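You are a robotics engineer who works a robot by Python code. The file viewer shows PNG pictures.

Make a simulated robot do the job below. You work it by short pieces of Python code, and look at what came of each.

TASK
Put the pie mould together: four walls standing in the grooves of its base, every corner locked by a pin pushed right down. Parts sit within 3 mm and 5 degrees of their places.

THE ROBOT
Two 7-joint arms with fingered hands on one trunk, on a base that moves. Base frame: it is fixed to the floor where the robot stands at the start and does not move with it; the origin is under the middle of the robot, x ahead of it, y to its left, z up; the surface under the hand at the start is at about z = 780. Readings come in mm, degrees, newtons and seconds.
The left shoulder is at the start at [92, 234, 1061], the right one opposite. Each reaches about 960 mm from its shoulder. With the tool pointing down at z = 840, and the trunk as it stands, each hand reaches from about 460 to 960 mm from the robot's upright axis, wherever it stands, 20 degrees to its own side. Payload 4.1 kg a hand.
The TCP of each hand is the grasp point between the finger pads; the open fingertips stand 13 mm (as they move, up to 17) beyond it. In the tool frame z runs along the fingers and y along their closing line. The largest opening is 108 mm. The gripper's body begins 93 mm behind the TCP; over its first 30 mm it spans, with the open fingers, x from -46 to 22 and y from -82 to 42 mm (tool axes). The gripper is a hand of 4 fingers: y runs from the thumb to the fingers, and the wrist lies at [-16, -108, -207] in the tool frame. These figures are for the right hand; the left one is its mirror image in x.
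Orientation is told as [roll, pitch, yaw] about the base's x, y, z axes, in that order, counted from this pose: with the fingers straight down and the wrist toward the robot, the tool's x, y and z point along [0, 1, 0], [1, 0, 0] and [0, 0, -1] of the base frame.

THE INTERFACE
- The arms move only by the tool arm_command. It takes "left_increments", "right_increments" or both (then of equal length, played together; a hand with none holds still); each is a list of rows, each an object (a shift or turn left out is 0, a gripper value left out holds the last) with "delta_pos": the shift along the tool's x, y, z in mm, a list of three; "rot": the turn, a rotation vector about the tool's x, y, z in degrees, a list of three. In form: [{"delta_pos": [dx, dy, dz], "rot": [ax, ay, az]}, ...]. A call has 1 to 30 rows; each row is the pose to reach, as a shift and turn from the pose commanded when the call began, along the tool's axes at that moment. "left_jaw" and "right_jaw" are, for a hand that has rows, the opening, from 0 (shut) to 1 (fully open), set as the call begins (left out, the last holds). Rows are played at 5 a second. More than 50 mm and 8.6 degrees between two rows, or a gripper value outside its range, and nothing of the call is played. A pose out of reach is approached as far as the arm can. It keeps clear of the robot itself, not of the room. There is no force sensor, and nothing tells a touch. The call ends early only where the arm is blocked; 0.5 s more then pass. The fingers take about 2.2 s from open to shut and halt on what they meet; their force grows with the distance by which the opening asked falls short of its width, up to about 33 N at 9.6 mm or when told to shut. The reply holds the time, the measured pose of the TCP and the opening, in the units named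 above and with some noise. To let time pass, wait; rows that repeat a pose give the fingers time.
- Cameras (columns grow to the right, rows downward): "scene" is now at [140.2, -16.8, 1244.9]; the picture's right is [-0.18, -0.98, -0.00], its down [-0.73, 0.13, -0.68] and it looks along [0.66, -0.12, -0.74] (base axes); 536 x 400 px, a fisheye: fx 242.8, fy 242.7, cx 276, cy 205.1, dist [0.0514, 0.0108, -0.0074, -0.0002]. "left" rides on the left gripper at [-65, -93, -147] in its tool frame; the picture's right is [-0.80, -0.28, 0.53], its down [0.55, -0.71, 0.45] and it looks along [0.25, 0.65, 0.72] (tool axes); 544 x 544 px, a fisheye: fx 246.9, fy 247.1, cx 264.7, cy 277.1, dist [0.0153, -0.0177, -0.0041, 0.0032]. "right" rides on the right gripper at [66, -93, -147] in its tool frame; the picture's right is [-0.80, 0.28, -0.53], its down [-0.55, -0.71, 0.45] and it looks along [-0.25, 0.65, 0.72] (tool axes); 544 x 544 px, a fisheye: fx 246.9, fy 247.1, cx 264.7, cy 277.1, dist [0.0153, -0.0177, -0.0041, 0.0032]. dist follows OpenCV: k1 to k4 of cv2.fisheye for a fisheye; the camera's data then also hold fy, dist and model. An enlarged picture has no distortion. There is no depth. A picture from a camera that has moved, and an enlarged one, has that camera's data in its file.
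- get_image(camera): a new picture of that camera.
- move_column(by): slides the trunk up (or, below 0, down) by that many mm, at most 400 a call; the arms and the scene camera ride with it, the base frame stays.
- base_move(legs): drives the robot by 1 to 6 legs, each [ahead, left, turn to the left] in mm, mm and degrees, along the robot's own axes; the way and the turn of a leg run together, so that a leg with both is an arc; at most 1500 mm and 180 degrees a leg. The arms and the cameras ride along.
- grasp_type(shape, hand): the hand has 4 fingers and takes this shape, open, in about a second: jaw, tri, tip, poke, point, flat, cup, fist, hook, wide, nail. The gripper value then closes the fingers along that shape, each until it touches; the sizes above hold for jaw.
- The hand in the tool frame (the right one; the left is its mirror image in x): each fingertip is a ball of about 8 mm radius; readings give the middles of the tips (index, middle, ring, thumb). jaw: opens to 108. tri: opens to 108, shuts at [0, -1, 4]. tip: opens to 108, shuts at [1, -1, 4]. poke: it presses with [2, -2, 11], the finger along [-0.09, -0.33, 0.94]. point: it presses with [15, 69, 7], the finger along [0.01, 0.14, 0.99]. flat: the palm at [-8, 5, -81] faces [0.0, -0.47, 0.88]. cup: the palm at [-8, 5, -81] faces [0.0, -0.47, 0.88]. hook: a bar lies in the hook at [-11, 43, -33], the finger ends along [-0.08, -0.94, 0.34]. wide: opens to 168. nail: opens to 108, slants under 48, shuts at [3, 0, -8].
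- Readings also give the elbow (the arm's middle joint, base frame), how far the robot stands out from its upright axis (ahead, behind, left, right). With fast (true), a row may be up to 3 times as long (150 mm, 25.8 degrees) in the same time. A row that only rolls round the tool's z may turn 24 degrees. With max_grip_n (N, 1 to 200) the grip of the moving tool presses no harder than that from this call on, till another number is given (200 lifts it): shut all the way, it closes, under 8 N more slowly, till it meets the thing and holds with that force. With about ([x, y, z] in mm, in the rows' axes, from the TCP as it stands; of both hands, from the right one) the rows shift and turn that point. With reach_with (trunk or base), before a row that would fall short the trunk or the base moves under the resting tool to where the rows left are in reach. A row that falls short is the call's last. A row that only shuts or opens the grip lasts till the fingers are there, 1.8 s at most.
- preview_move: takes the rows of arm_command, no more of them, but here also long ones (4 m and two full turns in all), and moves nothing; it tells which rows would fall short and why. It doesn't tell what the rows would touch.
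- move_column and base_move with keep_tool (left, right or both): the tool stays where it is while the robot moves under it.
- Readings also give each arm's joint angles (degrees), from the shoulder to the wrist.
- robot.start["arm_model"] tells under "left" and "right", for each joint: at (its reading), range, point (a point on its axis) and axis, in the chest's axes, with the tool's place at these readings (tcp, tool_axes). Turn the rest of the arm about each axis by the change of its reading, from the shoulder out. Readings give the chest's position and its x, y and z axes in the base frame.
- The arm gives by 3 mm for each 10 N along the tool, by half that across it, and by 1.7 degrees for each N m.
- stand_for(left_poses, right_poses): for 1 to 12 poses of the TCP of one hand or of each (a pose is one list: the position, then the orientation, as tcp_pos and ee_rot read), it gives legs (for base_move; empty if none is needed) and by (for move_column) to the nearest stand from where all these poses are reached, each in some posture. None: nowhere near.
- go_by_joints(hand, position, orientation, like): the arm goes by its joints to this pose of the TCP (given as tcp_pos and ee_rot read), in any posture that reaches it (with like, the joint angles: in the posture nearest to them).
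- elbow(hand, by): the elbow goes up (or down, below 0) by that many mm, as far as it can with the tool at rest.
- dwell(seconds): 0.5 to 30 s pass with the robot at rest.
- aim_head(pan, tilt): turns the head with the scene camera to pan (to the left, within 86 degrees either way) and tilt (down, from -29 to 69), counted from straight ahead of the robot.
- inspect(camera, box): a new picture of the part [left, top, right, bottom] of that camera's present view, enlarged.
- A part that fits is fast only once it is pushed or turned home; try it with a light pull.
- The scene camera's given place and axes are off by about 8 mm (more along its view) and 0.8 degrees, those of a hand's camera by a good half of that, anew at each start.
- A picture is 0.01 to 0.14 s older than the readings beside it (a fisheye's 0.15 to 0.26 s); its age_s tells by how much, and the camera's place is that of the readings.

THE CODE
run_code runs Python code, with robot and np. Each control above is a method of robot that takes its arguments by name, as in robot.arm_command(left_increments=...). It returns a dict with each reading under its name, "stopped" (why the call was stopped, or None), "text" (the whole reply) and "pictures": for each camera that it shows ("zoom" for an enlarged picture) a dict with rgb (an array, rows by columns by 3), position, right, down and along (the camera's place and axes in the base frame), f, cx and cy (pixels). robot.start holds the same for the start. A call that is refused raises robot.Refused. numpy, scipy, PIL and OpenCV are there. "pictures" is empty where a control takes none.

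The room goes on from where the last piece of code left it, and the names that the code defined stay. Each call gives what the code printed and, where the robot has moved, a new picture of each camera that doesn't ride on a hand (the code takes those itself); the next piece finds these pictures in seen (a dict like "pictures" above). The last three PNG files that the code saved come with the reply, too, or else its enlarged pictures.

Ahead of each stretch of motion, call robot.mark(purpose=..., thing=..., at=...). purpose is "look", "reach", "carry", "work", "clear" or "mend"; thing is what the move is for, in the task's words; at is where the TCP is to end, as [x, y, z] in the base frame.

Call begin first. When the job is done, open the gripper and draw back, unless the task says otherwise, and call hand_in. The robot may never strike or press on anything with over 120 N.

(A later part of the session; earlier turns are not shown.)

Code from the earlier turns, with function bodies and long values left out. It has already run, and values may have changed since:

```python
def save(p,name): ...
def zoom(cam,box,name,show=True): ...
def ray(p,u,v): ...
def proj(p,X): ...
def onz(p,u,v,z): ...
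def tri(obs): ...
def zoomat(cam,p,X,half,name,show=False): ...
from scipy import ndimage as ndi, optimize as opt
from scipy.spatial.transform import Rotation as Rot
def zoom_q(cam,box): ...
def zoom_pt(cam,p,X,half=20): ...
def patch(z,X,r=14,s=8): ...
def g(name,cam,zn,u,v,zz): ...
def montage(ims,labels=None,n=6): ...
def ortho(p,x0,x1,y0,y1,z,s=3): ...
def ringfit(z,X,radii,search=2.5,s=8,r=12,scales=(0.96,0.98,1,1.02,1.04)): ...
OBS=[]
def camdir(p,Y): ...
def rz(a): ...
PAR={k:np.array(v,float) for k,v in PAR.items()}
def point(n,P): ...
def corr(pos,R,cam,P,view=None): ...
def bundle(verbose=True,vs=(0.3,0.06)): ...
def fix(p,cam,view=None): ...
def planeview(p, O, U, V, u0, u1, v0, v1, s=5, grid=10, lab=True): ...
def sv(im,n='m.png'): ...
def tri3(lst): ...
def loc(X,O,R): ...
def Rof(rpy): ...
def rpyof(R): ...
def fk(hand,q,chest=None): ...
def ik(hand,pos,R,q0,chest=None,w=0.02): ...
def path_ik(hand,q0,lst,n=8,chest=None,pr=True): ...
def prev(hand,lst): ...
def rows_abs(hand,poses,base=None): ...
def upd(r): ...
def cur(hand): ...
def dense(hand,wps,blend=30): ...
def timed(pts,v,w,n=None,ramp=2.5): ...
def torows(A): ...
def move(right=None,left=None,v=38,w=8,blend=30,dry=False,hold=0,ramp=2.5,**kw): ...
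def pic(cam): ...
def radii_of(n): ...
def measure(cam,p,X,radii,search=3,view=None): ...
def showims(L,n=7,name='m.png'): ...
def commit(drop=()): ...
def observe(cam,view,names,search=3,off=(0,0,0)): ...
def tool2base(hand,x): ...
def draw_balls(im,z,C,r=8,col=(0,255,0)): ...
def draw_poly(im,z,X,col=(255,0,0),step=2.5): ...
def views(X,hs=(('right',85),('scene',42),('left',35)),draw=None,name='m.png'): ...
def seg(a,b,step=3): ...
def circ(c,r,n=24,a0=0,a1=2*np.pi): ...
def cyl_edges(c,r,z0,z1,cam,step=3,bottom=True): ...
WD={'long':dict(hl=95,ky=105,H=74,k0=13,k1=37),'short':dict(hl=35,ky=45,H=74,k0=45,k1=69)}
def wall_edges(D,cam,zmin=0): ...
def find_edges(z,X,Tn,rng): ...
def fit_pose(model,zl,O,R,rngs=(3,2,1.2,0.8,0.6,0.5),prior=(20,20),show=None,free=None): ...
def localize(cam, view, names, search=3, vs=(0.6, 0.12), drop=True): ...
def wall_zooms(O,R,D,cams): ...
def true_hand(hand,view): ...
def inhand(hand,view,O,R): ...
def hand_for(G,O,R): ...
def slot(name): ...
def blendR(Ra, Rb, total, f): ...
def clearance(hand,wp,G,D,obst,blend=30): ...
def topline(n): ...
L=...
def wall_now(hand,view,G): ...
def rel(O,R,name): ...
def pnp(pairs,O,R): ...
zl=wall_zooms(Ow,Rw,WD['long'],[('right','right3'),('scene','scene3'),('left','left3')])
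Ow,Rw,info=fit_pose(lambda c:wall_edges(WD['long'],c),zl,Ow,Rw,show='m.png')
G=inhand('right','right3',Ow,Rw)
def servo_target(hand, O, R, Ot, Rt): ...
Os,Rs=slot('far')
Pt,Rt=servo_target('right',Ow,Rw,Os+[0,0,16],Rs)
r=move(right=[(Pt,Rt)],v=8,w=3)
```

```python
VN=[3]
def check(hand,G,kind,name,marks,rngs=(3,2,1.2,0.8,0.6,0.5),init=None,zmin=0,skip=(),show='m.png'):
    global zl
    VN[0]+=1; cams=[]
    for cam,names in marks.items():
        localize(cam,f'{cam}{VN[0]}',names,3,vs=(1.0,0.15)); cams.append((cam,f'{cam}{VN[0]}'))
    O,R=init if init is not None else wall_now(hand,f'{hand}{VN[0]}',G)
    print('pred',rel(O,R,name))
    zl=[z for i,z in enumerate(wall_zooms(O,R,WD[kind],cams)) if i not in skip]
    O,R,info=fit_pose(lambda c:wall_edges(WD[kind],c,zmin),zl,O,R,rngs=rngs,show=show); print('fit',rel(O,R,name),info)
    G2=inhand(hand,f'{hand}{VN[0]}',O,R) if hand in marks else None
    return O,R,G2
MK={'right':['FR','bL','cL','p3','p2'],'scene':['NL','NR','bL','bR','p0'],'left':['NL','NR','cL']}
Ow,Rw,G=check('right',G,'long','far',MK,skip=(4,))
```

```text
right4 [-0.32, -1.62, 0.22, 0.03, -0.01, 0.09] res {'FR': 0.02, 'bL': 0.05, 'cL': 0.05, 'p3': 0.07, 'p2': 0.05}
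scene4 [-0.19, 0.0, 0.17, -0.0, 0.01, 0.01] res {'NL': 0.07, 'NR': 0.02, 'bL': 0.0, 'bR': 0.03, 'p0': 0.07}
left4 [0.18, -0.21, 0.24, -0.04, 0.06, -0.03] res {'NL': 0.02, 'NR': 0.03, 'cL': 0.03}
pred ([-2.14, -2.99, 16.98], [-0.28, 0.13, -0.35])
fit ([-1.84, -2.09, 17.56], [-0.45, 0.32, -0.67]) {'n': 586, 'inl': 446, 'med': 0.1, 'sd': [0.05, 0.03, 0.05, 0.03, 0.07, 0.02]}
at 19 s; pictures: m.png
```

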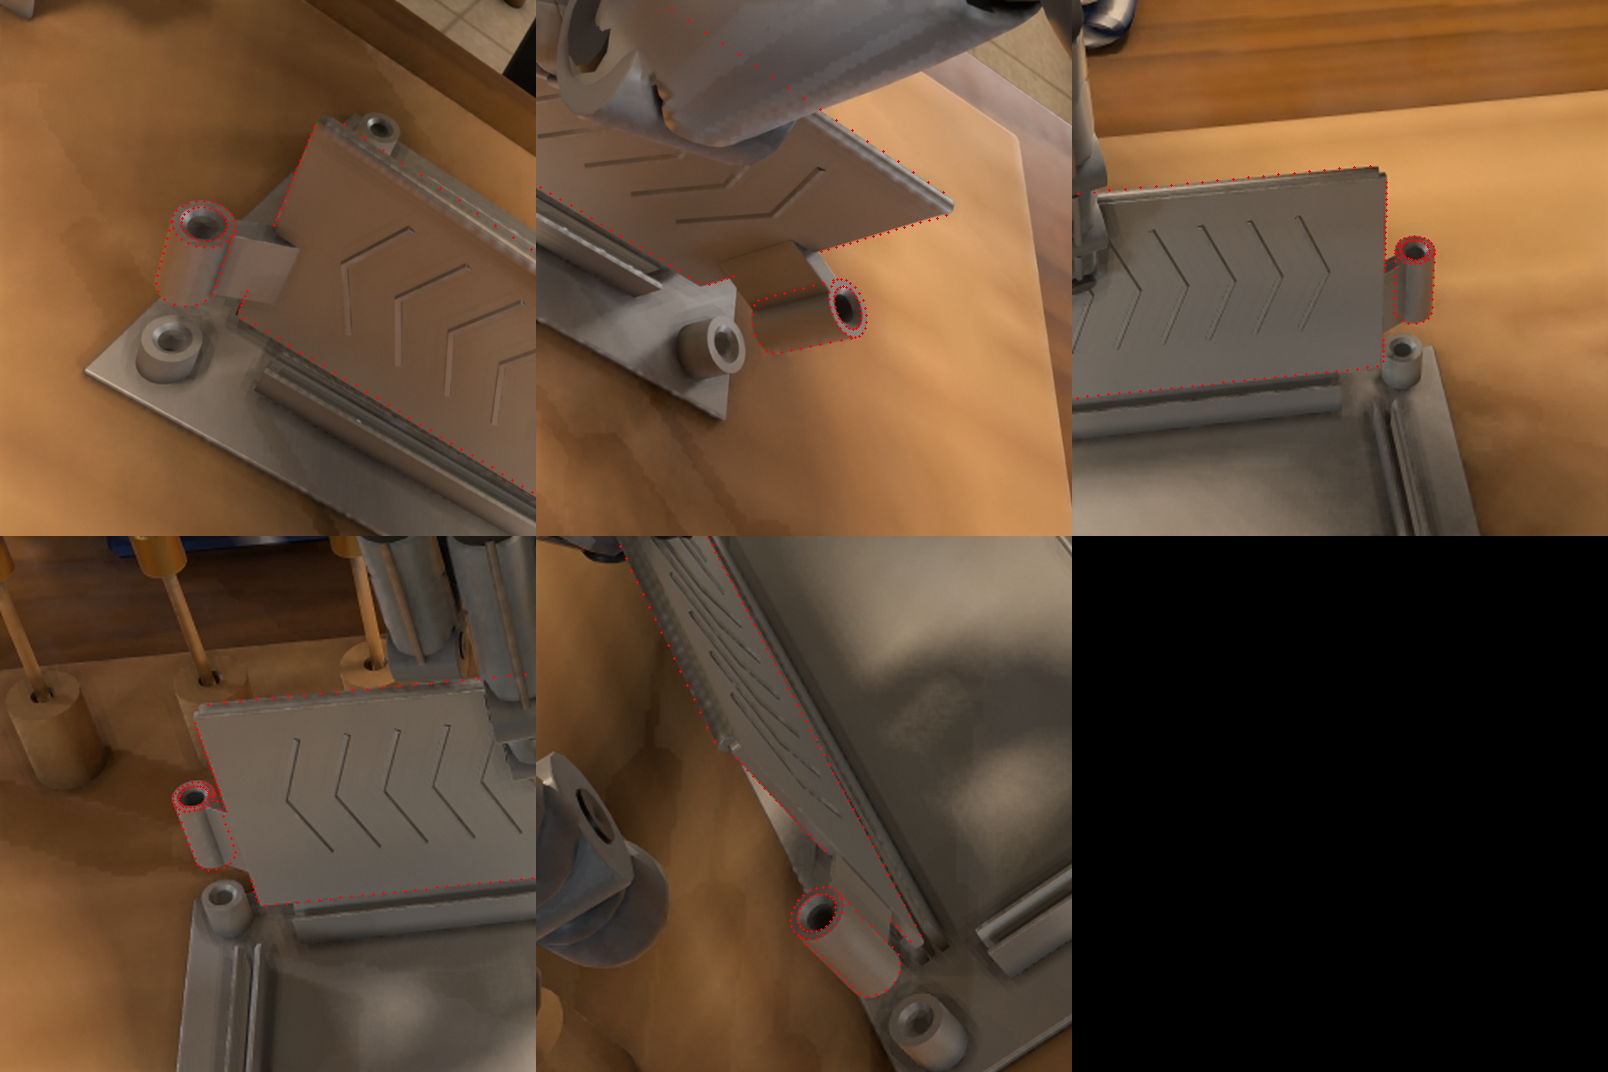

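```python
Pt,Rt=servo_target('right',Ow,Rw,Os+[0,0,13.5],Rs); print(Pt,rpyof(Rt))
r=move(right=[(Pt,Rt)],v=4,w=2); print(r['right_fingertips'])
Ow,Rw,G=check('right',G,'long','far',MK,skip=(4,))
```

```text
[533.6  -7.1 870.9] [   0.9   -6.6 -179.9]
rows 3 t 20.0 stopped None
  right [533.9, -6.4, 869.7] [0.7, -6.8, -179.7] w 0.0 q [107.1, 26.6, -118.1, 67.0, -22.4, 95.5, 39.1]
[[9.1, 3.4, 6.1], [-7.6, 4.3, 2.9], [-27.0, -4.4, -71.4], [1.2, -8.3, 2.7]]
right5 [-1.16, -0.93, 0.13, -0.15, -0.0, -0.14] res {'FR': 0.07, 'bL': 0.02, 'cL': 0.09, 'p3': 0.11, 'p2': 0.13}
scene5 [-0.32, -0.07, 0.29, -0.0, 0.01, 0.0] res {'NL': 0.08, 'NR': 0.01, 'bL': 0.03, 'bR': 0.03, 'p0': 0.08}
left5 [0.11, -0.12, 0.23, -0.04, 0.06, -0.03] res {'NL': 0.02, 'NR': 0.05, 'cL': 0.04}
pred ([1.31, 1.28, 11.34], [0.37, 0.07, 0.21])
fit ([0.25, 0.19, 12.59], [0.06, -0.1, 1.43]) {'n': 632, 'inl': 464, 'med': 0.15, 'sd': [0.05, 0.03, 0.05, 0.03, 0.06, 0.02]}
at 20 s; pictures: scene, m.png
```

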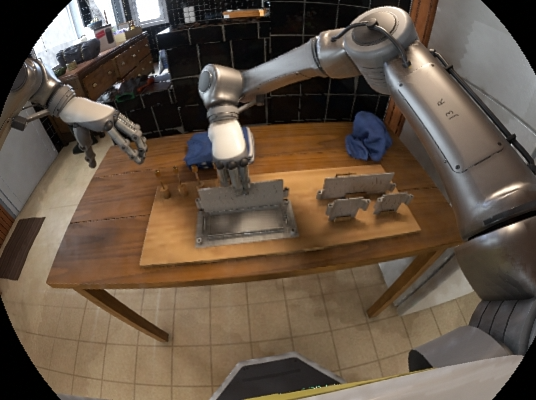

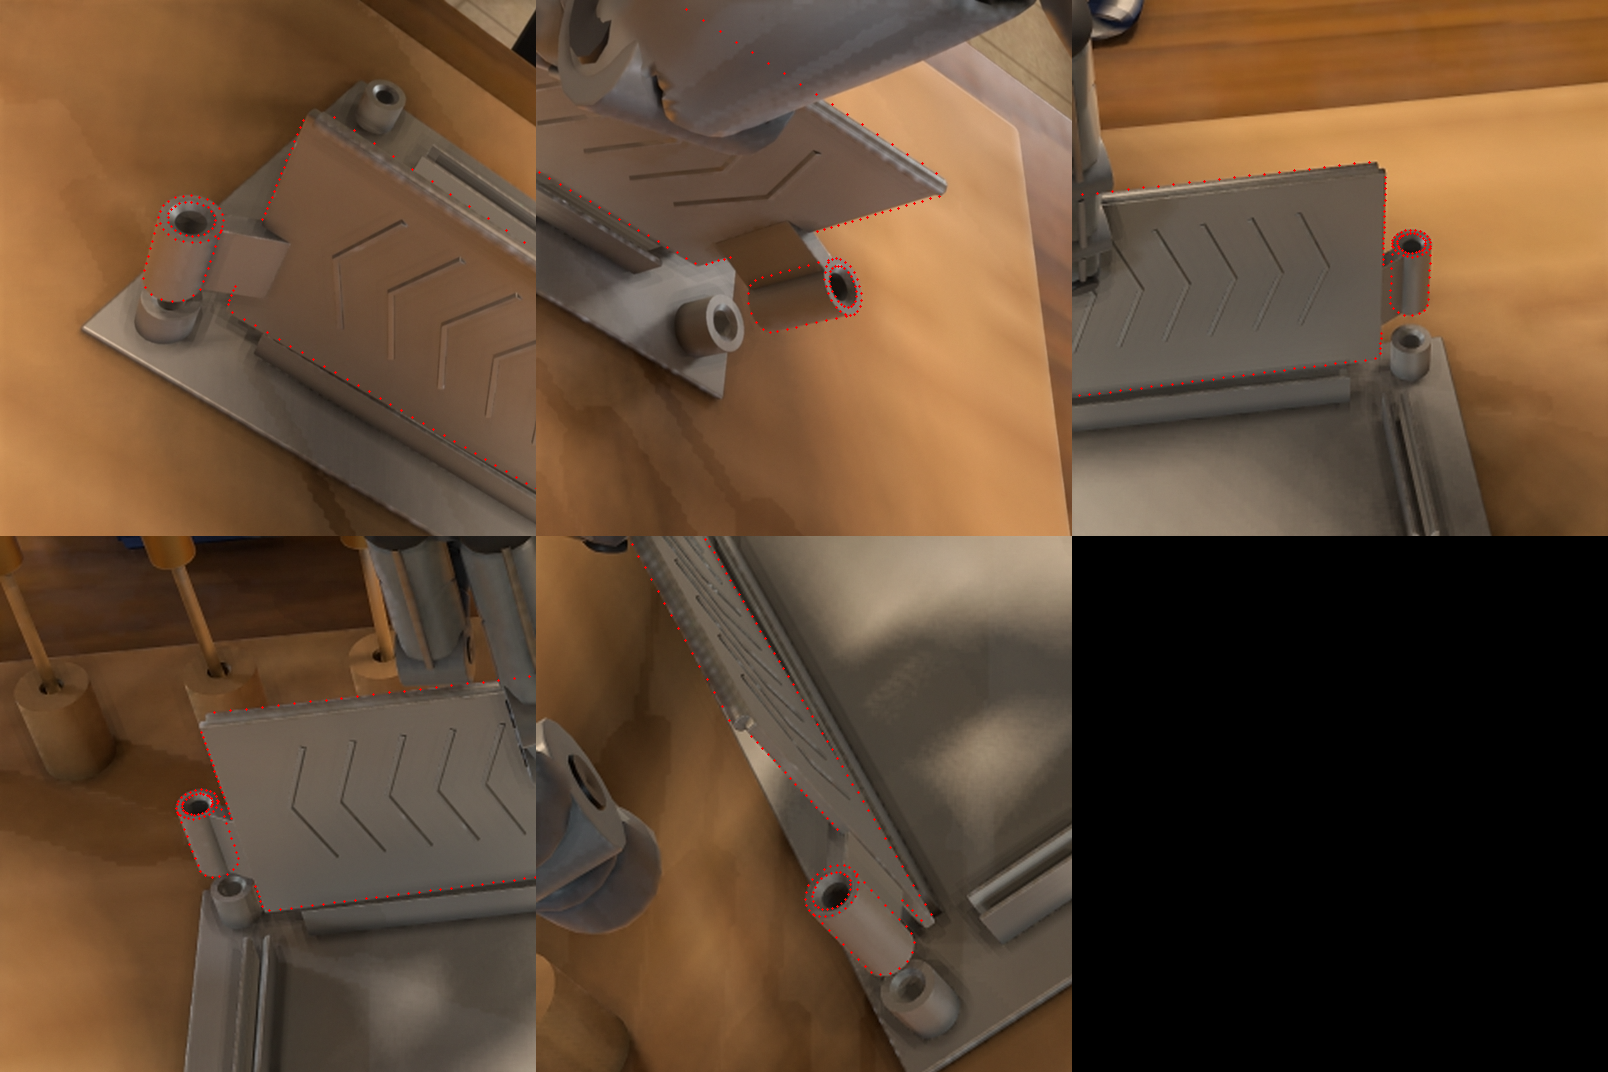

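```python
Ow,Rw,G=check('right',G,'long','far',MK,skip=(4,),init=(Ow,Rw))
print(robot.get_image(camera='right').keys())
```

```text
right6 [-1.17, -0.94, 0.12, -0.16, -0.0, -0.14] res {'FR': 0.07, 'bL': 0.02, 'cL': 0.09, 'p3': 0.12, 'p2': 0.14}
scene6 [-0.27, -0.07, 0.31, -0.0, 0.01, 0.0] res {'NL': 0.08, 'NR': 0.01, 'bL': 0.02, 'bR': 0.04, 'p0': 0.08}
left6 [0.11, -0.12, 0.23, -0.04, 0.06, -0.03] res {'NL': 0.02, 'NR': 0.05, 'cL': 0.04}
pred ([0.25, 0.19, 12.59], [0.06, -0.1, 1.43])
fit ([0.24, 0.2, 12.57], [0.06, -0.07, 1.42]) {'n': 633, 'inl': 468, 'med': 0.14, 'sd': [0.05, 0.03, 0.05, 0.03, 0.06, 0.02]}
dict_keys(['stopped', 'text', 'taken', 'pictures'])
at 20 s; pictures: m.png
```

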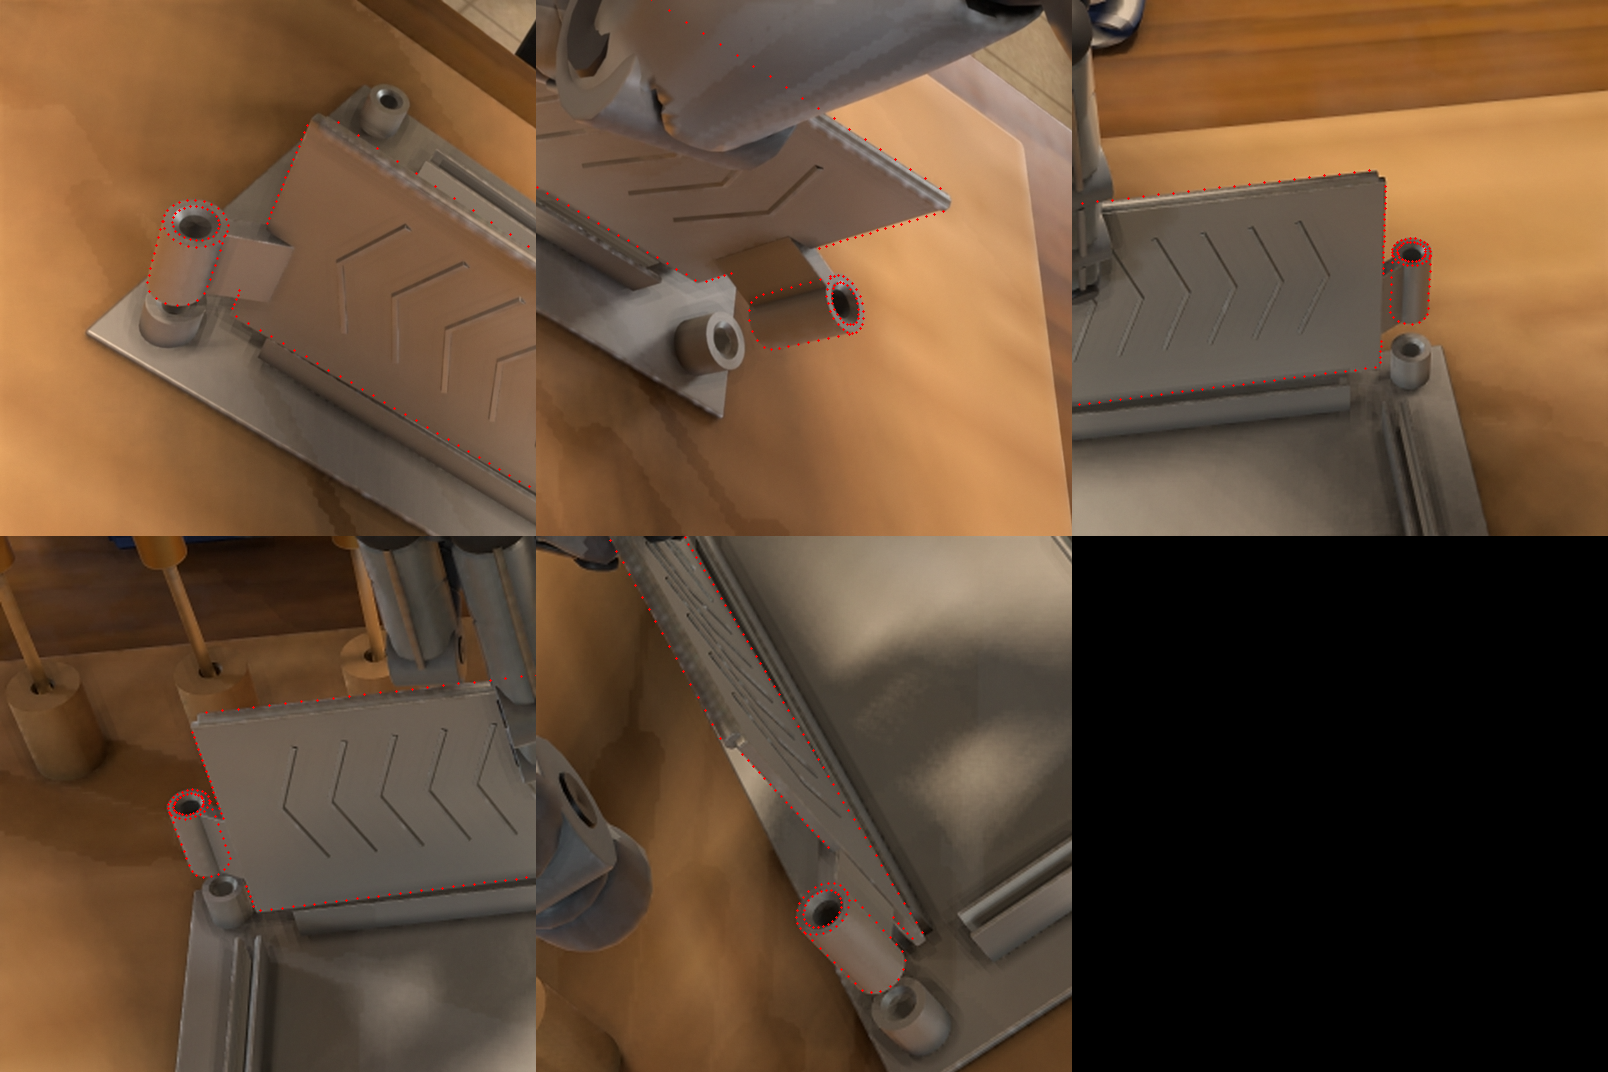

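```python
P1,R1=servo_target('right',Ow,Rw,Os+[0,0,12],Rs)
P2,R2=servo_target('right',Ow,Rw,Os+[0,0,5],Rs)
r=move(right=[(P1,R1),(P2,R2)],v=2.5,w=0.8,blend=1.5,ramp=1.5); print(r['right_fingertips'])
Ow,Rw,G=check('right',G,'long','far',MK,skip=(4,),zmin=8)
```

```text
rows 6 t 21.7 stopped None
  right [532.4, -5.9, 861.5] [0.8, -6.9, 178.8] w 0.0 q [106.4, 26.6, -118.2, 67.2, -22.3, 94.5, 40.0]
[[9.7, 3.7, 4.2], [-7.6, 4.3, 2.9], [-27.0, -4.4, -71.4], [1.2, -8.3, 2.7]]
right7 [0.33, -1.06, -0.81, 0.05, 0.01, 0.01] res {'FR': 0.06, 'bL': 0.03, 'cL': 0.07, 'p3': 0.12, 'p2': 0.09}
scene7 [-0.04, 0.09, 0.1, 0.0, 0.0, 0.01] res {'NL': 0.06, 'NR': 0.03, 'bL': 0.02, 'bR': 0.04, 'p0': 0.06}
left7 [0.09, -0.3, 0.31, -0.03, 0.08, -0.07] res {'NL': 0.04, 'NR': 0.1, 'cL': 0.07}
pred ([-1.88, 0.9, 6.07], [-0.19, 0.23, -0.05])
fit ([-0.21, -0.72, 4.73], [-0.84, 0.37, 0.21]) {'n': 489, 'inl': 396, 'med': 0.11, 'sd': [0.08, 0.03, 0.05, 0.03, 0.1, 0.02]}
at 22 s; pictures: scene, m.png
```

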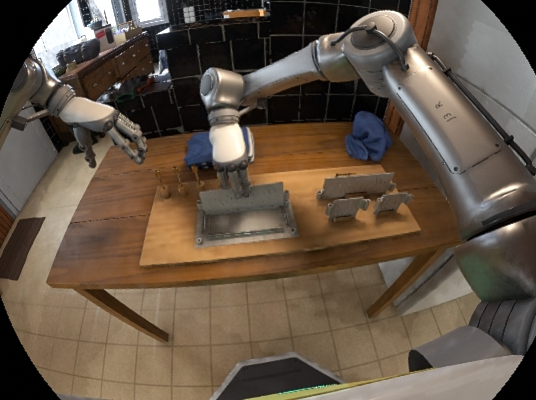

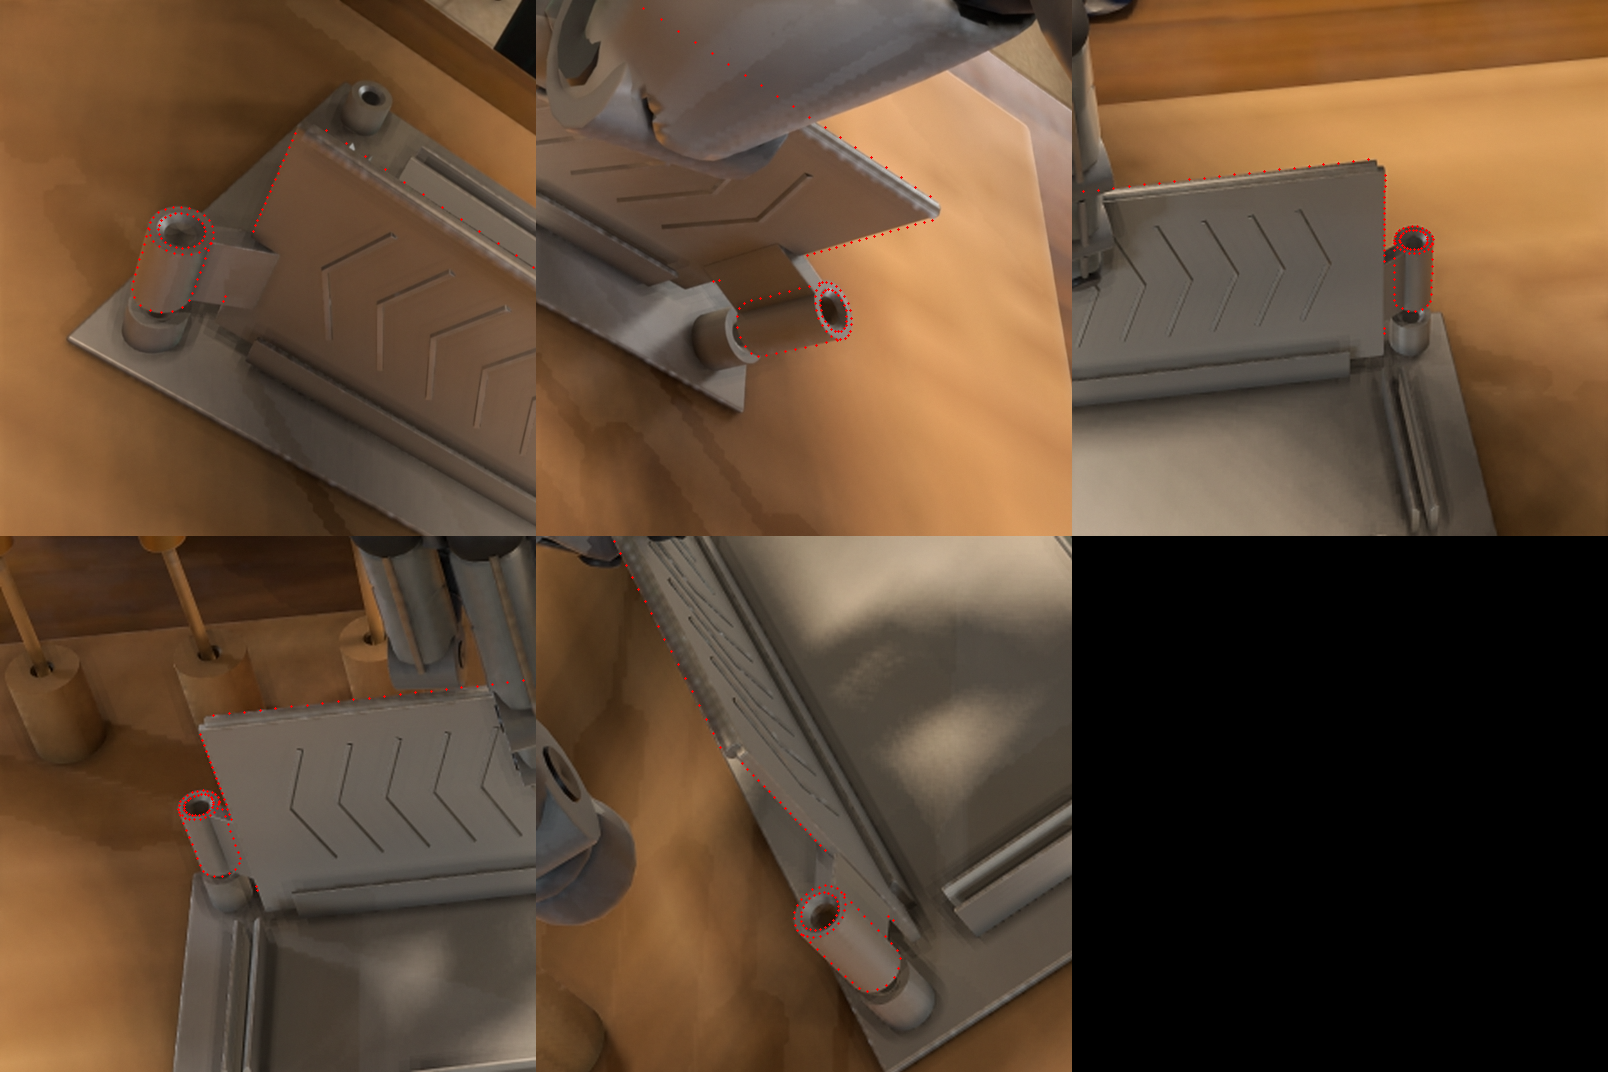

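```python
P2,R2=servo_target('right',Ow,Rw,Os+[0,0,-0.3],Rs)
r=move(right=[(P2,R2)],v=2.5,w=0.8,ramp=1.5); print(r['right_fingertips'])
Ow,Rw,G=check('right',G,'long','far',MK,skip=(4,),zmin=12,init=(Os,Rs))
```

```text
rows 4 t 23.0 stopped None
  right [532.0, -7.2, 858.7] [0.1, -6.2, 178.9] w 0.0 q [106.1, 27.2, -117.9, 68.2, -22.7, 93.1, 39.8]
[[9.7, 3.7, 4.2], [-8.6, 4.1, 2.7], [-27.0, -4.4, -71.4], [1.3, -8.8, 1.6]]
right8 [-0.19, -1.86, -0.62, -0.1, -0.12, 0.03] res {'FR': 0.9, 'bL': 0.18, 'cL': 0.17, 'p3': 0.23, 'p2': 0.21}
scene8 [-0.0, 0.08, -0.03, 0.0, 0.01, 0.01] res {'NL': 0.05, 'NR': 0.04, 'bL': 0.01, 'bR': 0.03, 'p0': 0.05}
left8 [0.09, -0.35, 0.24, -0.02, 0.08, -0.08] res {'NL': 0.04, 'NR': 0.11, 'cL': 0.08}
pred ([0.0, 0.0, 0.0], [0.0, 0.0, 0.0])
fit ([0.16, 0.21, 1.31], [-0.06, -0.71, 0.11]) {'n': 474, 'inl': 396, 'med': 0.1, 'sd': [0.08, 0.04, 0.05, 0.03, 0.09, 0.02]}
at 23 s; pictures: scene, m.png
```

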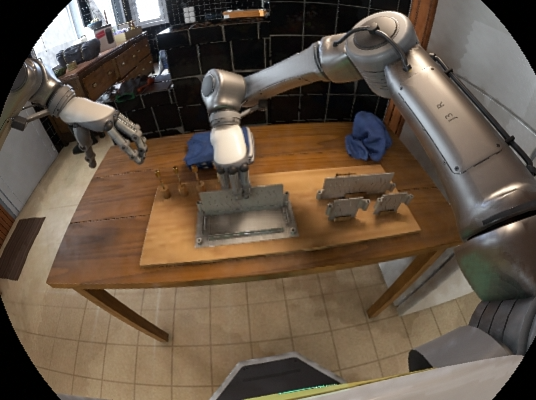

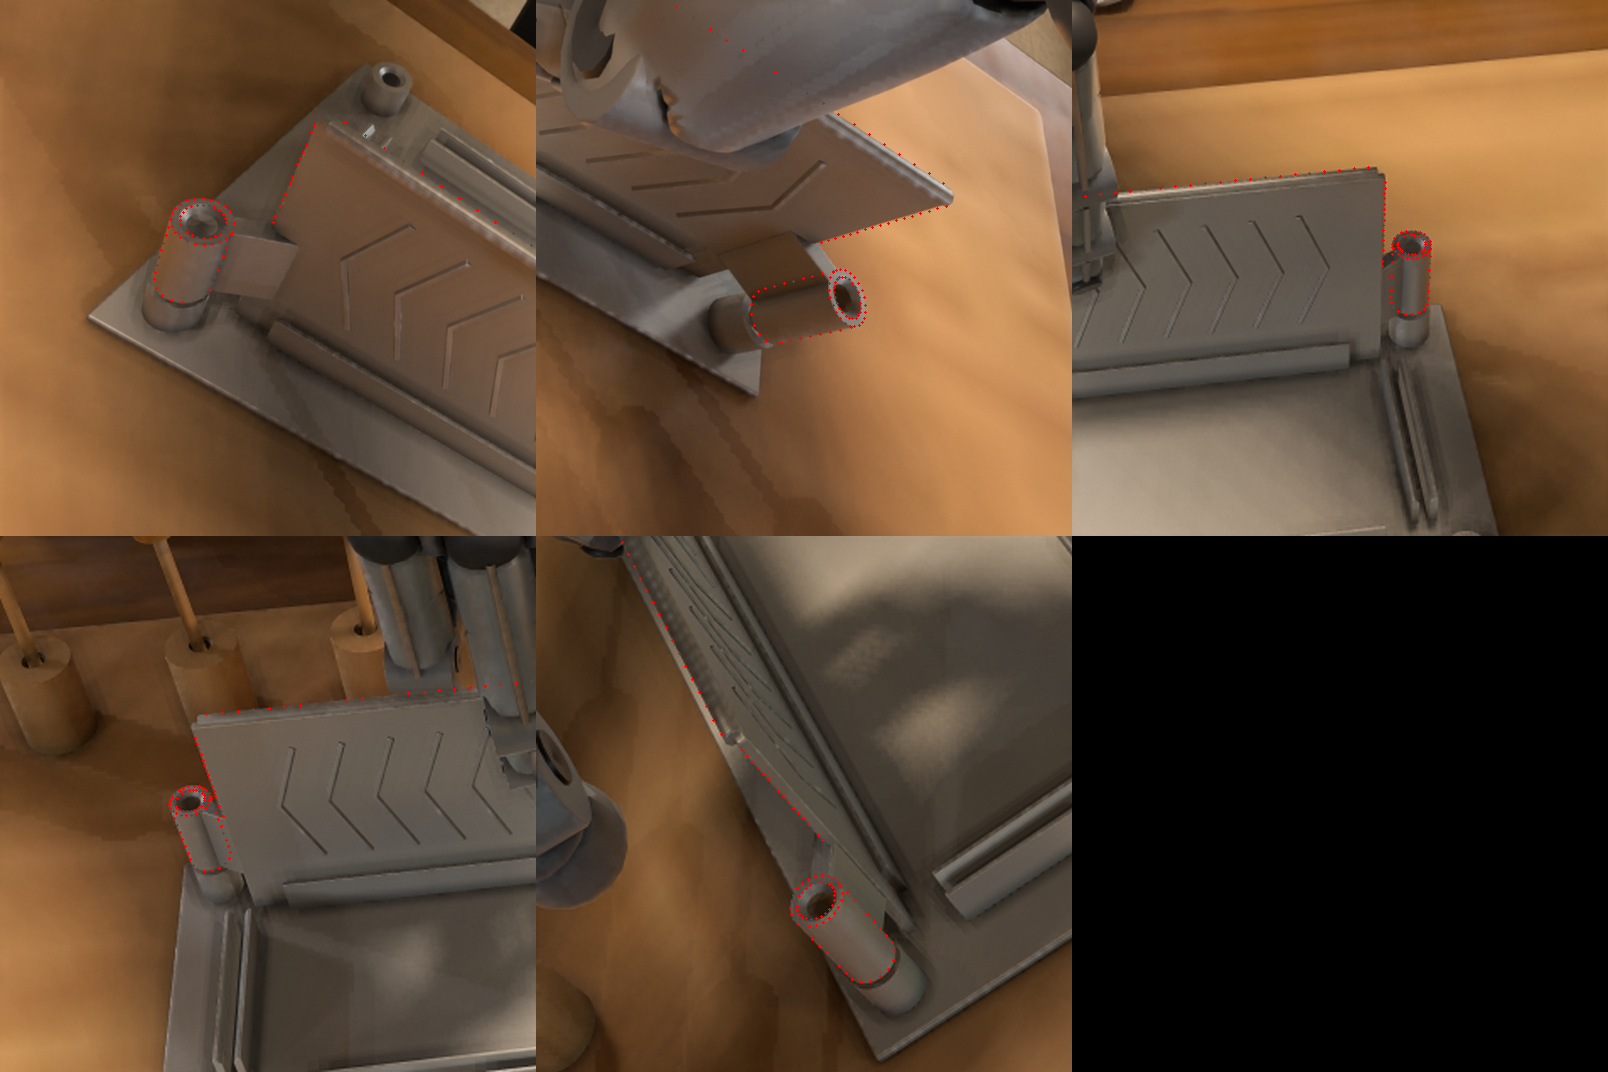

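```python
e=bundle(False,vs=(0.8,0.12))
def jaw(hand,val,**kw):
    r=upd(robot.arm_command(**{hand+'_increments':[dict(delta_pos=[0,0,0])],hand+'_jaw':val},**kw))
    print('jaw',r['time_s'],r[hand+'_tcp_pos'],r[hand+'_ee_rot'],r[hand+'_width'],r[hand+'_fingertips']); return r
b=PAR['b']; Rb=rz(b[2]); Ob=np.r_[b[:2],0]; gb=Ob+Rb@[6.5,0,856]
p,R=cur('right')
robot.mark(purpose='clear',thing='long wall (far groove)',at=[float(p[0]),float(p[1]),915.])
jaw('right',0.3)
p,R=cur('right')
wp=[(p+[2,0,62],R),(gb+[0,0,70],[0,0,b[2]+180]),(gb+[0,0,42],[0,0,b[2]+180])]
move(right=wp,dry=True)
robot.mark(purpose='reach',thing='long wall (near groove)',at=gb.round(1).tolist())
r=move(right=wp,blend=[25,25],v=34)
pr=pic('right'); pl=pic('left'); sv(np.hstack([pl['rgb'],pr['rgb']]))
```

```text
jaw 24.5 [531.8, -7.1, 855.5] [0.0, -6.4, 178.9] 31.9 [[8.6, 24.2, 3.7], [-9.1, 24.5, 4.2], [-26.6, -7.4, -59.7], [-2.9, -25.0, 2.6]]
12 rows: every row is in reach
right fingertips at the last pose, as now bent (base frame): [[504.0, -303.0, 894.0], [505.0, -285.0, 894.0], [537.0, -269.0, 958.0], [554.0, -295.0, 895.0]]
rows 14 t 28.2 stopped None
  right [527.5, -297.2, 899.6] [-0.2, 0.0, 176.7] w 31.6 q [109.3, 63.2, -124.1, 84.0, -40.7, 96.9, 25.6]
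at 28 s; pictures: scene, m.png
```

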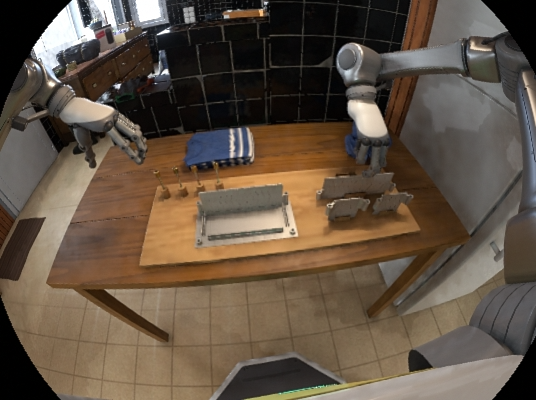

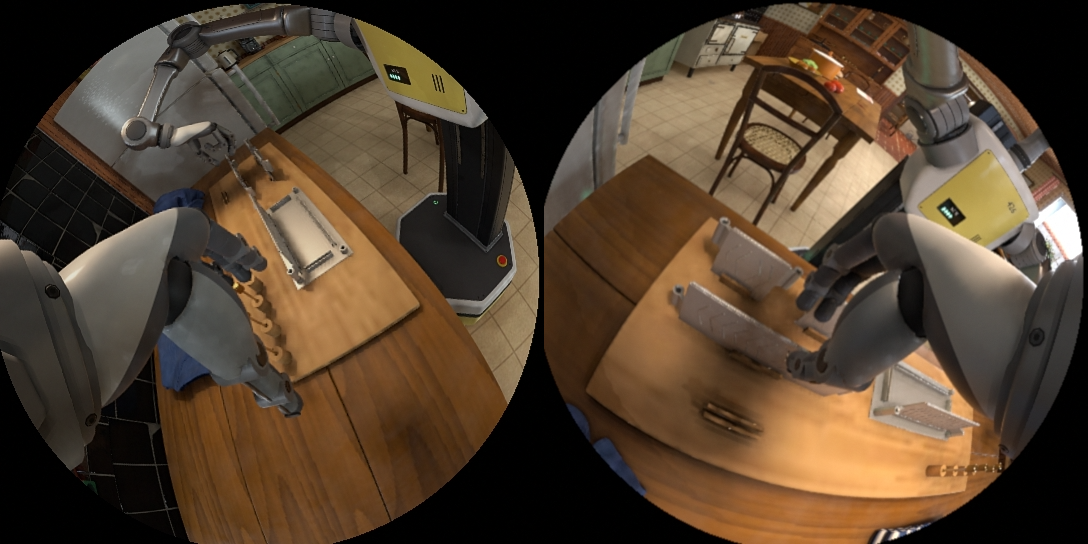

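```python
def rest(name,kind,marks,init=None,zmin=12,skip=(),show='m.png',rngs=(3,2,1.2,0.8,0.6,0.5)):
    Os,Rs=slot(name)
    return check(None,None,kind,name,marks,init=init or (Os+[0,0,1],Rs),zmin=zmin,skip=skip,show=show,rngs=rngs)[:2]
WALL={}
WALL['far']=rest('far','long',{'scene':['NL','NR','bL','bR','p0'],'left':['NL','NR','cL']})
L=localize('right','right_b',['bR','dR','dL','p3','p2'],vs=(1,.15)); showims(L,name='m1.png')
P,R=true_hand('right','right_b'); print(P,rpyof(R),gb)
```

```text
scene9 [-0.0, 0.05, 0.05, 0.01, 0.0, 0.0] res {'NL': 0.03, 'NR': 0.02, 'bL': 0.02, 'bR': 0.01, 'p0': 0.03}
left9 [-0.13, -0.11, -0.33, 0.11, -0.02, -0.07] res {'NL': 0.05, 'NR': 0.12, 'cL': 0.06}
pred ([0.0, 0.0, 1.0], [0.0, 0.0, 0.0])
fit ([0.65, 0.34, 1.5], [0.03, -0.84, 0.13]) {'n': 393, 'inl': 304, 'med': 0.1, 'sd': [0.09, 0.05, 0.07, 0.04, 0.08, 0.03]}
right_b [-0.09, -0.79, 1.28, -0.07, -0.15, -0.39] res {'bR': 0.5, 'dR': 0.13, 'dL': 0.61, 'p3': 0.06, 'p2': 0.05}
[ 526.4 -297.4  898.8] [ -0.4   0.2 177. ] [ 528.7 -296.3  856. ]
at 28 s; pictures: m.png, m1.png
```

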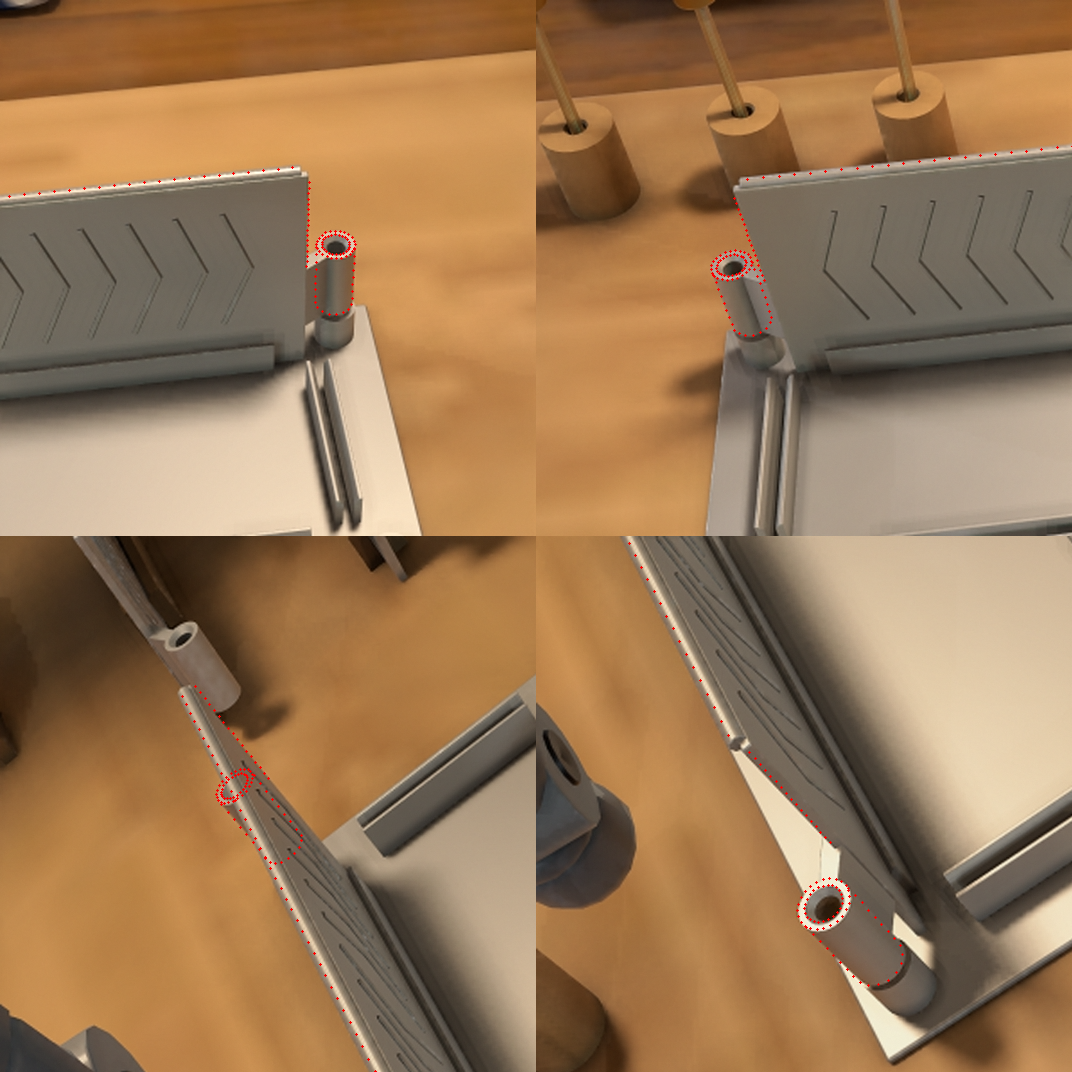

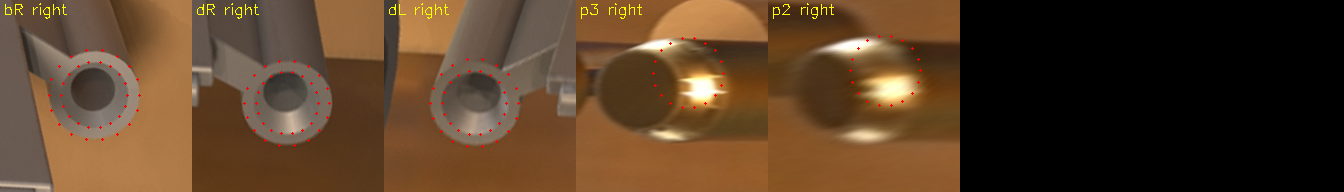

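```python
OBS[:]=[o for o in OBS if o['view']!='right_b']
gb=Ob+Rb@[5.6,0,856]
r=move(right=[(gb,[0,0,b[2]+180])],v=13)
jaw('right',0,max_grip_n=20)
zs=views(Ob+[0,0,850],hs=(('right',100),('scene',42),('left',35)))
```

```text
rows 6 t 29.7 stopped None
  right [528.6, -294.8, 853.8] [-0.1, -0.2, 177.3] w 31.6 q [105.7, 61.2, -125.3, 84.1, -41.6, 92.2, 24.5]
jaw 31.4 [528.7, -294.8, 853.7] [-0.1, -0.1, 177.3] 0.2 [[9.2, 6.5, 4.4], [-10.2, 6.2, 3.7], [-27.1, -6.0, -61.1], [1.4, -6.5, 3.0]]
at 31 s; pictures: scene, m.png
```

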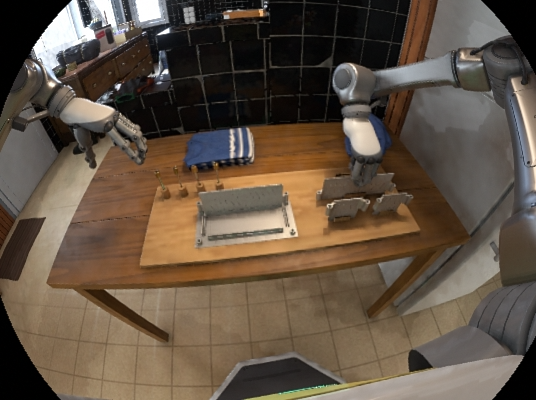

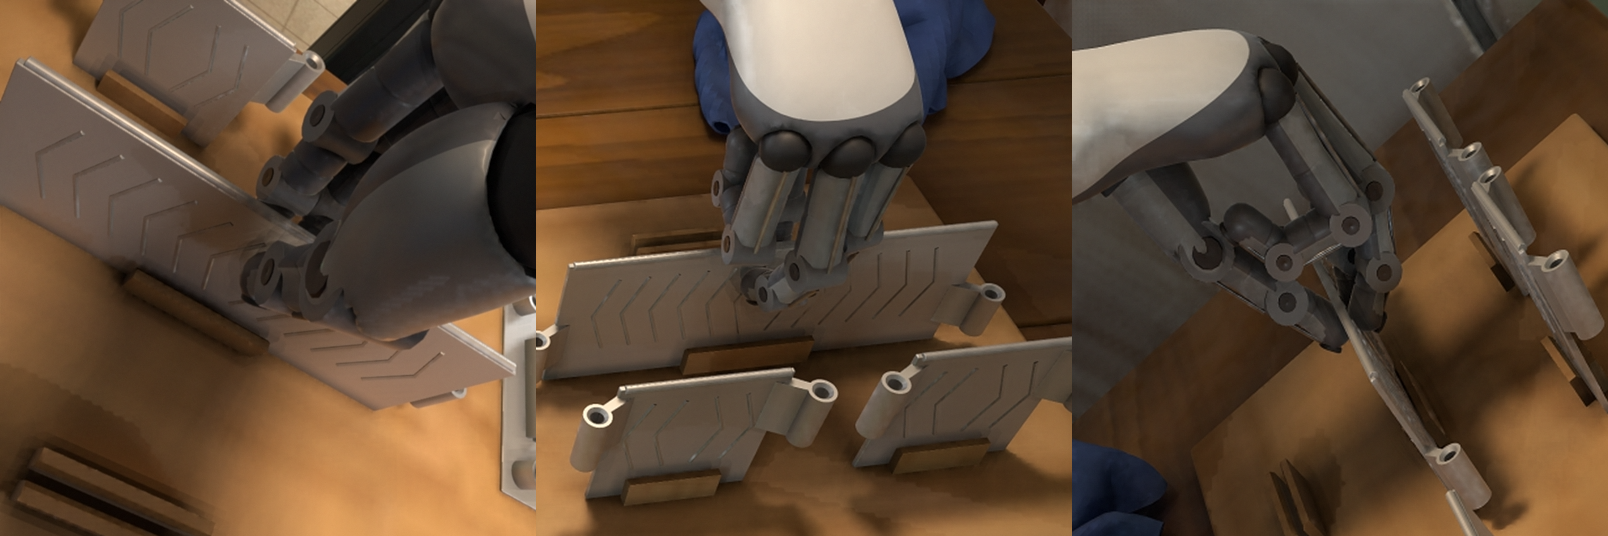

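```python
def slot(name):
    B=PAR['base']; RB=rz(B[2]); off,ang={'far':([37,0],0),'near':([-37,0],180),'left':([0,97],90),'right':([0,-97],-90)}[name]
    return np.array([B[0],B[1],B[3]-11.2])+RB@[*off,0],RB@rz(ang)
Os,Rs=slot('near')
Rt=Rof([0,-5,PAR['base'][2]+180]); Pt=Os+[-0.5,0,62+26]
p,R=cur('right')
wp=[(p+[0,0,105],R),([Pt[0],Pt[1],p[2]+105],Rt),(Pt,Rt)]
move(right=wp,dry=True,v=30,blend=[22,40])
robot.mark(purpose='carry',thing='long wall (near groove)',at=(Os+[0,0,62]).round(1).tolist())
r=move(right=wp,v=30,blend=[22,40],ramp=3); print(r['right_fingertips'])
pr=pic('right'); pl=pic('left'); sv(np.hstack([pl['rgb'],pr['rgb']]))
```

```text
18 rows: every row is in reach
right fingertips at the last pose, as now bent (base frame): [[453.0, -11.0, 879.0], [455.0, 8.0, 879.0], [474.0, 24.0, 943.0], [467.0, -3.0, 879.0]]
rows 19 t 36.5 stopped None
  right [459.4, -2.4, 881.9] [0.2, -4.8, 176.6] w 0.2 q [112.1, 33.4, -117.3, 87.9, -21.1, 81.4, 48.1]
[[10.2, 7.5, 3.2], [-10.2, 6.2, 3.7], [-26.7, -5.0, -70.4], [0.8, -5.6, 2.6]]
at 36 s; pictures: scene, m.png
```

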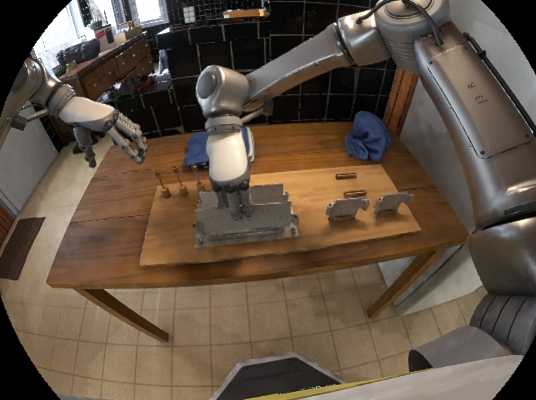

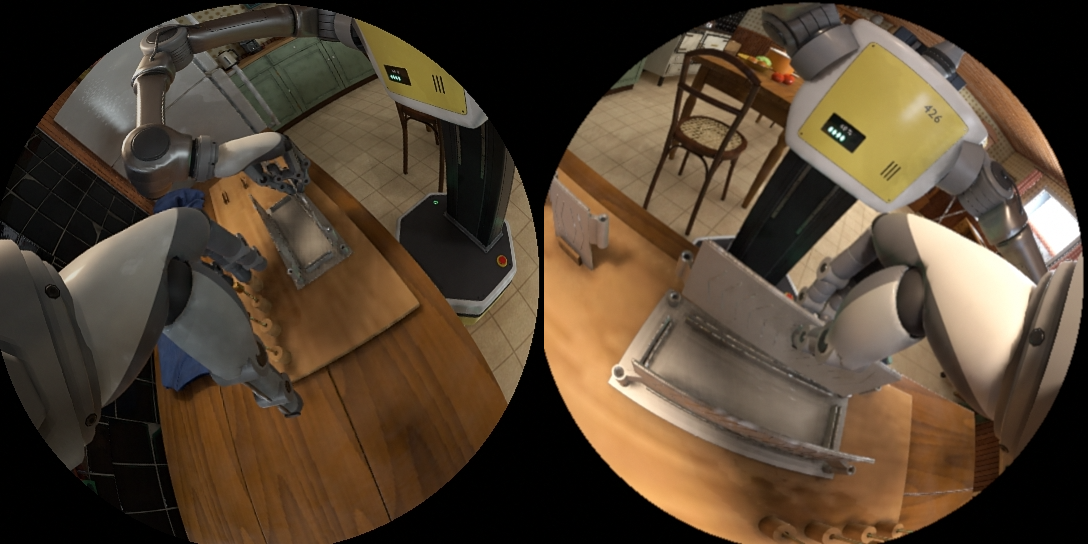

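```python
Of,Rf=WALL['far']; PAR['kFL']=Of+Rf@[8,105,37]; PAR['kFR']=Of+Rf@[8,-105,37]
def coarse(model,zl,O,R,pivot,sd=(2,2,2,2,4,4),N=1500,iters=5,seed=0):
    rng=np.random.default_rng(seed); pre=[]
    for z in zl:
        M,T=model(R.T@(z['position']-O)); M,T=M[::2],T[::2]; X=O+M@R.T
        uv=proj(z,X); t=proj(z,X+0.1*T@R.T)-uv; t/=np.linalg.norm(t,axis=1)[:,None]+1e-12; n=np.c_[-t[:,1],t[:,0]]
        k=z['f']/np.median((X-z['position'])@z['along'])
        f=ndi.gaussian_filter(z['rgb'].astype(np.float32),(1.2,1.2,0))
        gy,gx=np.gradient(f,axis=(0,1)); maps=[]
        for a in np.arange(8)*np.pi/8:
            g=np.linalg.norm(gx*np.cos(a)+gy*np.sin(a),axis=2); o=np.linalg.norm(-gx*np.sin(a)+gy*np.cos(a),axis=2)
            maps.append(np.sqrt(np.minimum(np.maximum(g-o,0),6)))
        pre.append((z,M,np.round(np.arctan2(n[:,1],n[:,0])/(np.pi/8)).astype(int)%8,np.array(maps),k))
    def poses(xs):
        Rr=Rot.from_rotvec(np.radians(xs[:,3:])).as_matrix(); R2=R@Rr
        return O+R@pivot+xs[:,:3]@R.T-R2@pivot,R2
    sd=np.array(sd,float); xs=rng.normal(size=(N*4,6))*sd
    for it,bl in enumerate((1.5,1.0,0.7,0.5,0.35,0.25)[:iters+1]):
        O2,R2=poses(xs); sc=np.zeros(len(xs))
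        for z,M,bi,maps,k in pre:
            mp=ndi.gaussian_filter(ndi.maximum_filter(maps,(1,int(bl*k)|1,int(bl*k)|1)),(0,bl*k/2,bl*k/2))
            X=O2[:,None,:]+np.einsum('nij,mj->nmi',R2,M); uv=proj(z,X.reshape(-1,3)).reshape(len(xs),-1,2)
            H,W=mp.shape[1:]; u=np.clip(uv[...,0],0,W-1).astype(int); v=np.clip(uv[...,1],0,H-1).astype(int)
            sc+=mp[bi[None,:],v,u].sum(1)
        top=xs[np.argsort(-sc)[:30]]
        xs=np.vstack([top,top[rng.integers(0,30,N)]+rng.normal(size=(N,6))*sd*0.35*0.62**it])
    O2,R2=poses(top[:1]); print('coarse',top[0].round(1))
    return O2[0],R2[0]
def check(hand,G,kind,name,marks,rngs=(1.5,1.2,0.8,0.6,0.5),init=None,zmin=0,skip=(),show='m.png',sd=(1.2,1.2,1.2,1,1.5,1.5)):
    global zl
    VN[0]+=1; cams=[]
    for cam,names in marks.items():
        localize(cam,f'{cam}{VN[0]}',names,3,vs=(1.0,0.15)); cams.append((cam,f'{cam}{VN[0]}'))
    O,R=init if init is not None else wall_now(hand,f'{hand}{VN[0]}',G)
    print('pred',rel(O,R,name))
    zl=[z for i,z in enumerate(wall_zooms(O,R,WD[kind],cams)) if i not in skip]
    mdl=lambda c:wall_edges(WD[kind],c,zmin)
    if sd is not None: O,R=coarse(mdl,zl,O,R,np.array([0,0,59.]),sd)
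    O,R,info=fit_pose(mdl,zl,O,R,rngs=rngs,show=show); print('fit',rel(O,R,name),info)
    G2=inhand(hand,f'{hand}{VN[0]}',O,R) if hand in marks else None
    return O,R,G2
G=(np.array([0,-5,62.]),Rof([0,-5,PAR['base'][2]+180]).T@Rs)
MK={'right':['NR','kFR','kFL','cL'],'scene':['cL','cR','dR','p0','p1'],'left':['kFL','cL','NL']}
Ow,Rw,G=check('right',G,'long','near',MK,sd=(2,2,2,1.5,4,4))
```

```text
right10 [-0.68, 0.39, -1.06, 0.02, 0.04, -0.16] res {'NR': 0.13, 'kFR': 0.12, 'kFL': 0.03, 'cL': 0.2}
scene10 [-0.08, -0.44, 0.37, 0.0, -0.0, -0.07] res {'cL': 0.17, 'cR': 0.03, 'dR': 0.12, 'p0': 0.08, 'p1': 0.02}
left10 [0.72, 0.35, -0.64, -0.01, -0.13, -0.08] res {'kFL': 0.2, 'cL': 0.1, 'NL': 0.24}
pred ([0.2, 0.69, 25.27], [0.07, 0.2, -0.31])
coarse [ 1.   1.6  0.5  1.7  0.2 -2.8]
fit ([0.68, 3.89, 26.17], [1.71, 0.8, -3.03]) {'n': 681, 'inl': 497, 'med': 0.13, 'sd': [0.04, 0.04, 0.04, 0.03, 0.05, 0.02]}
at 36 s; pictures: m.png
```

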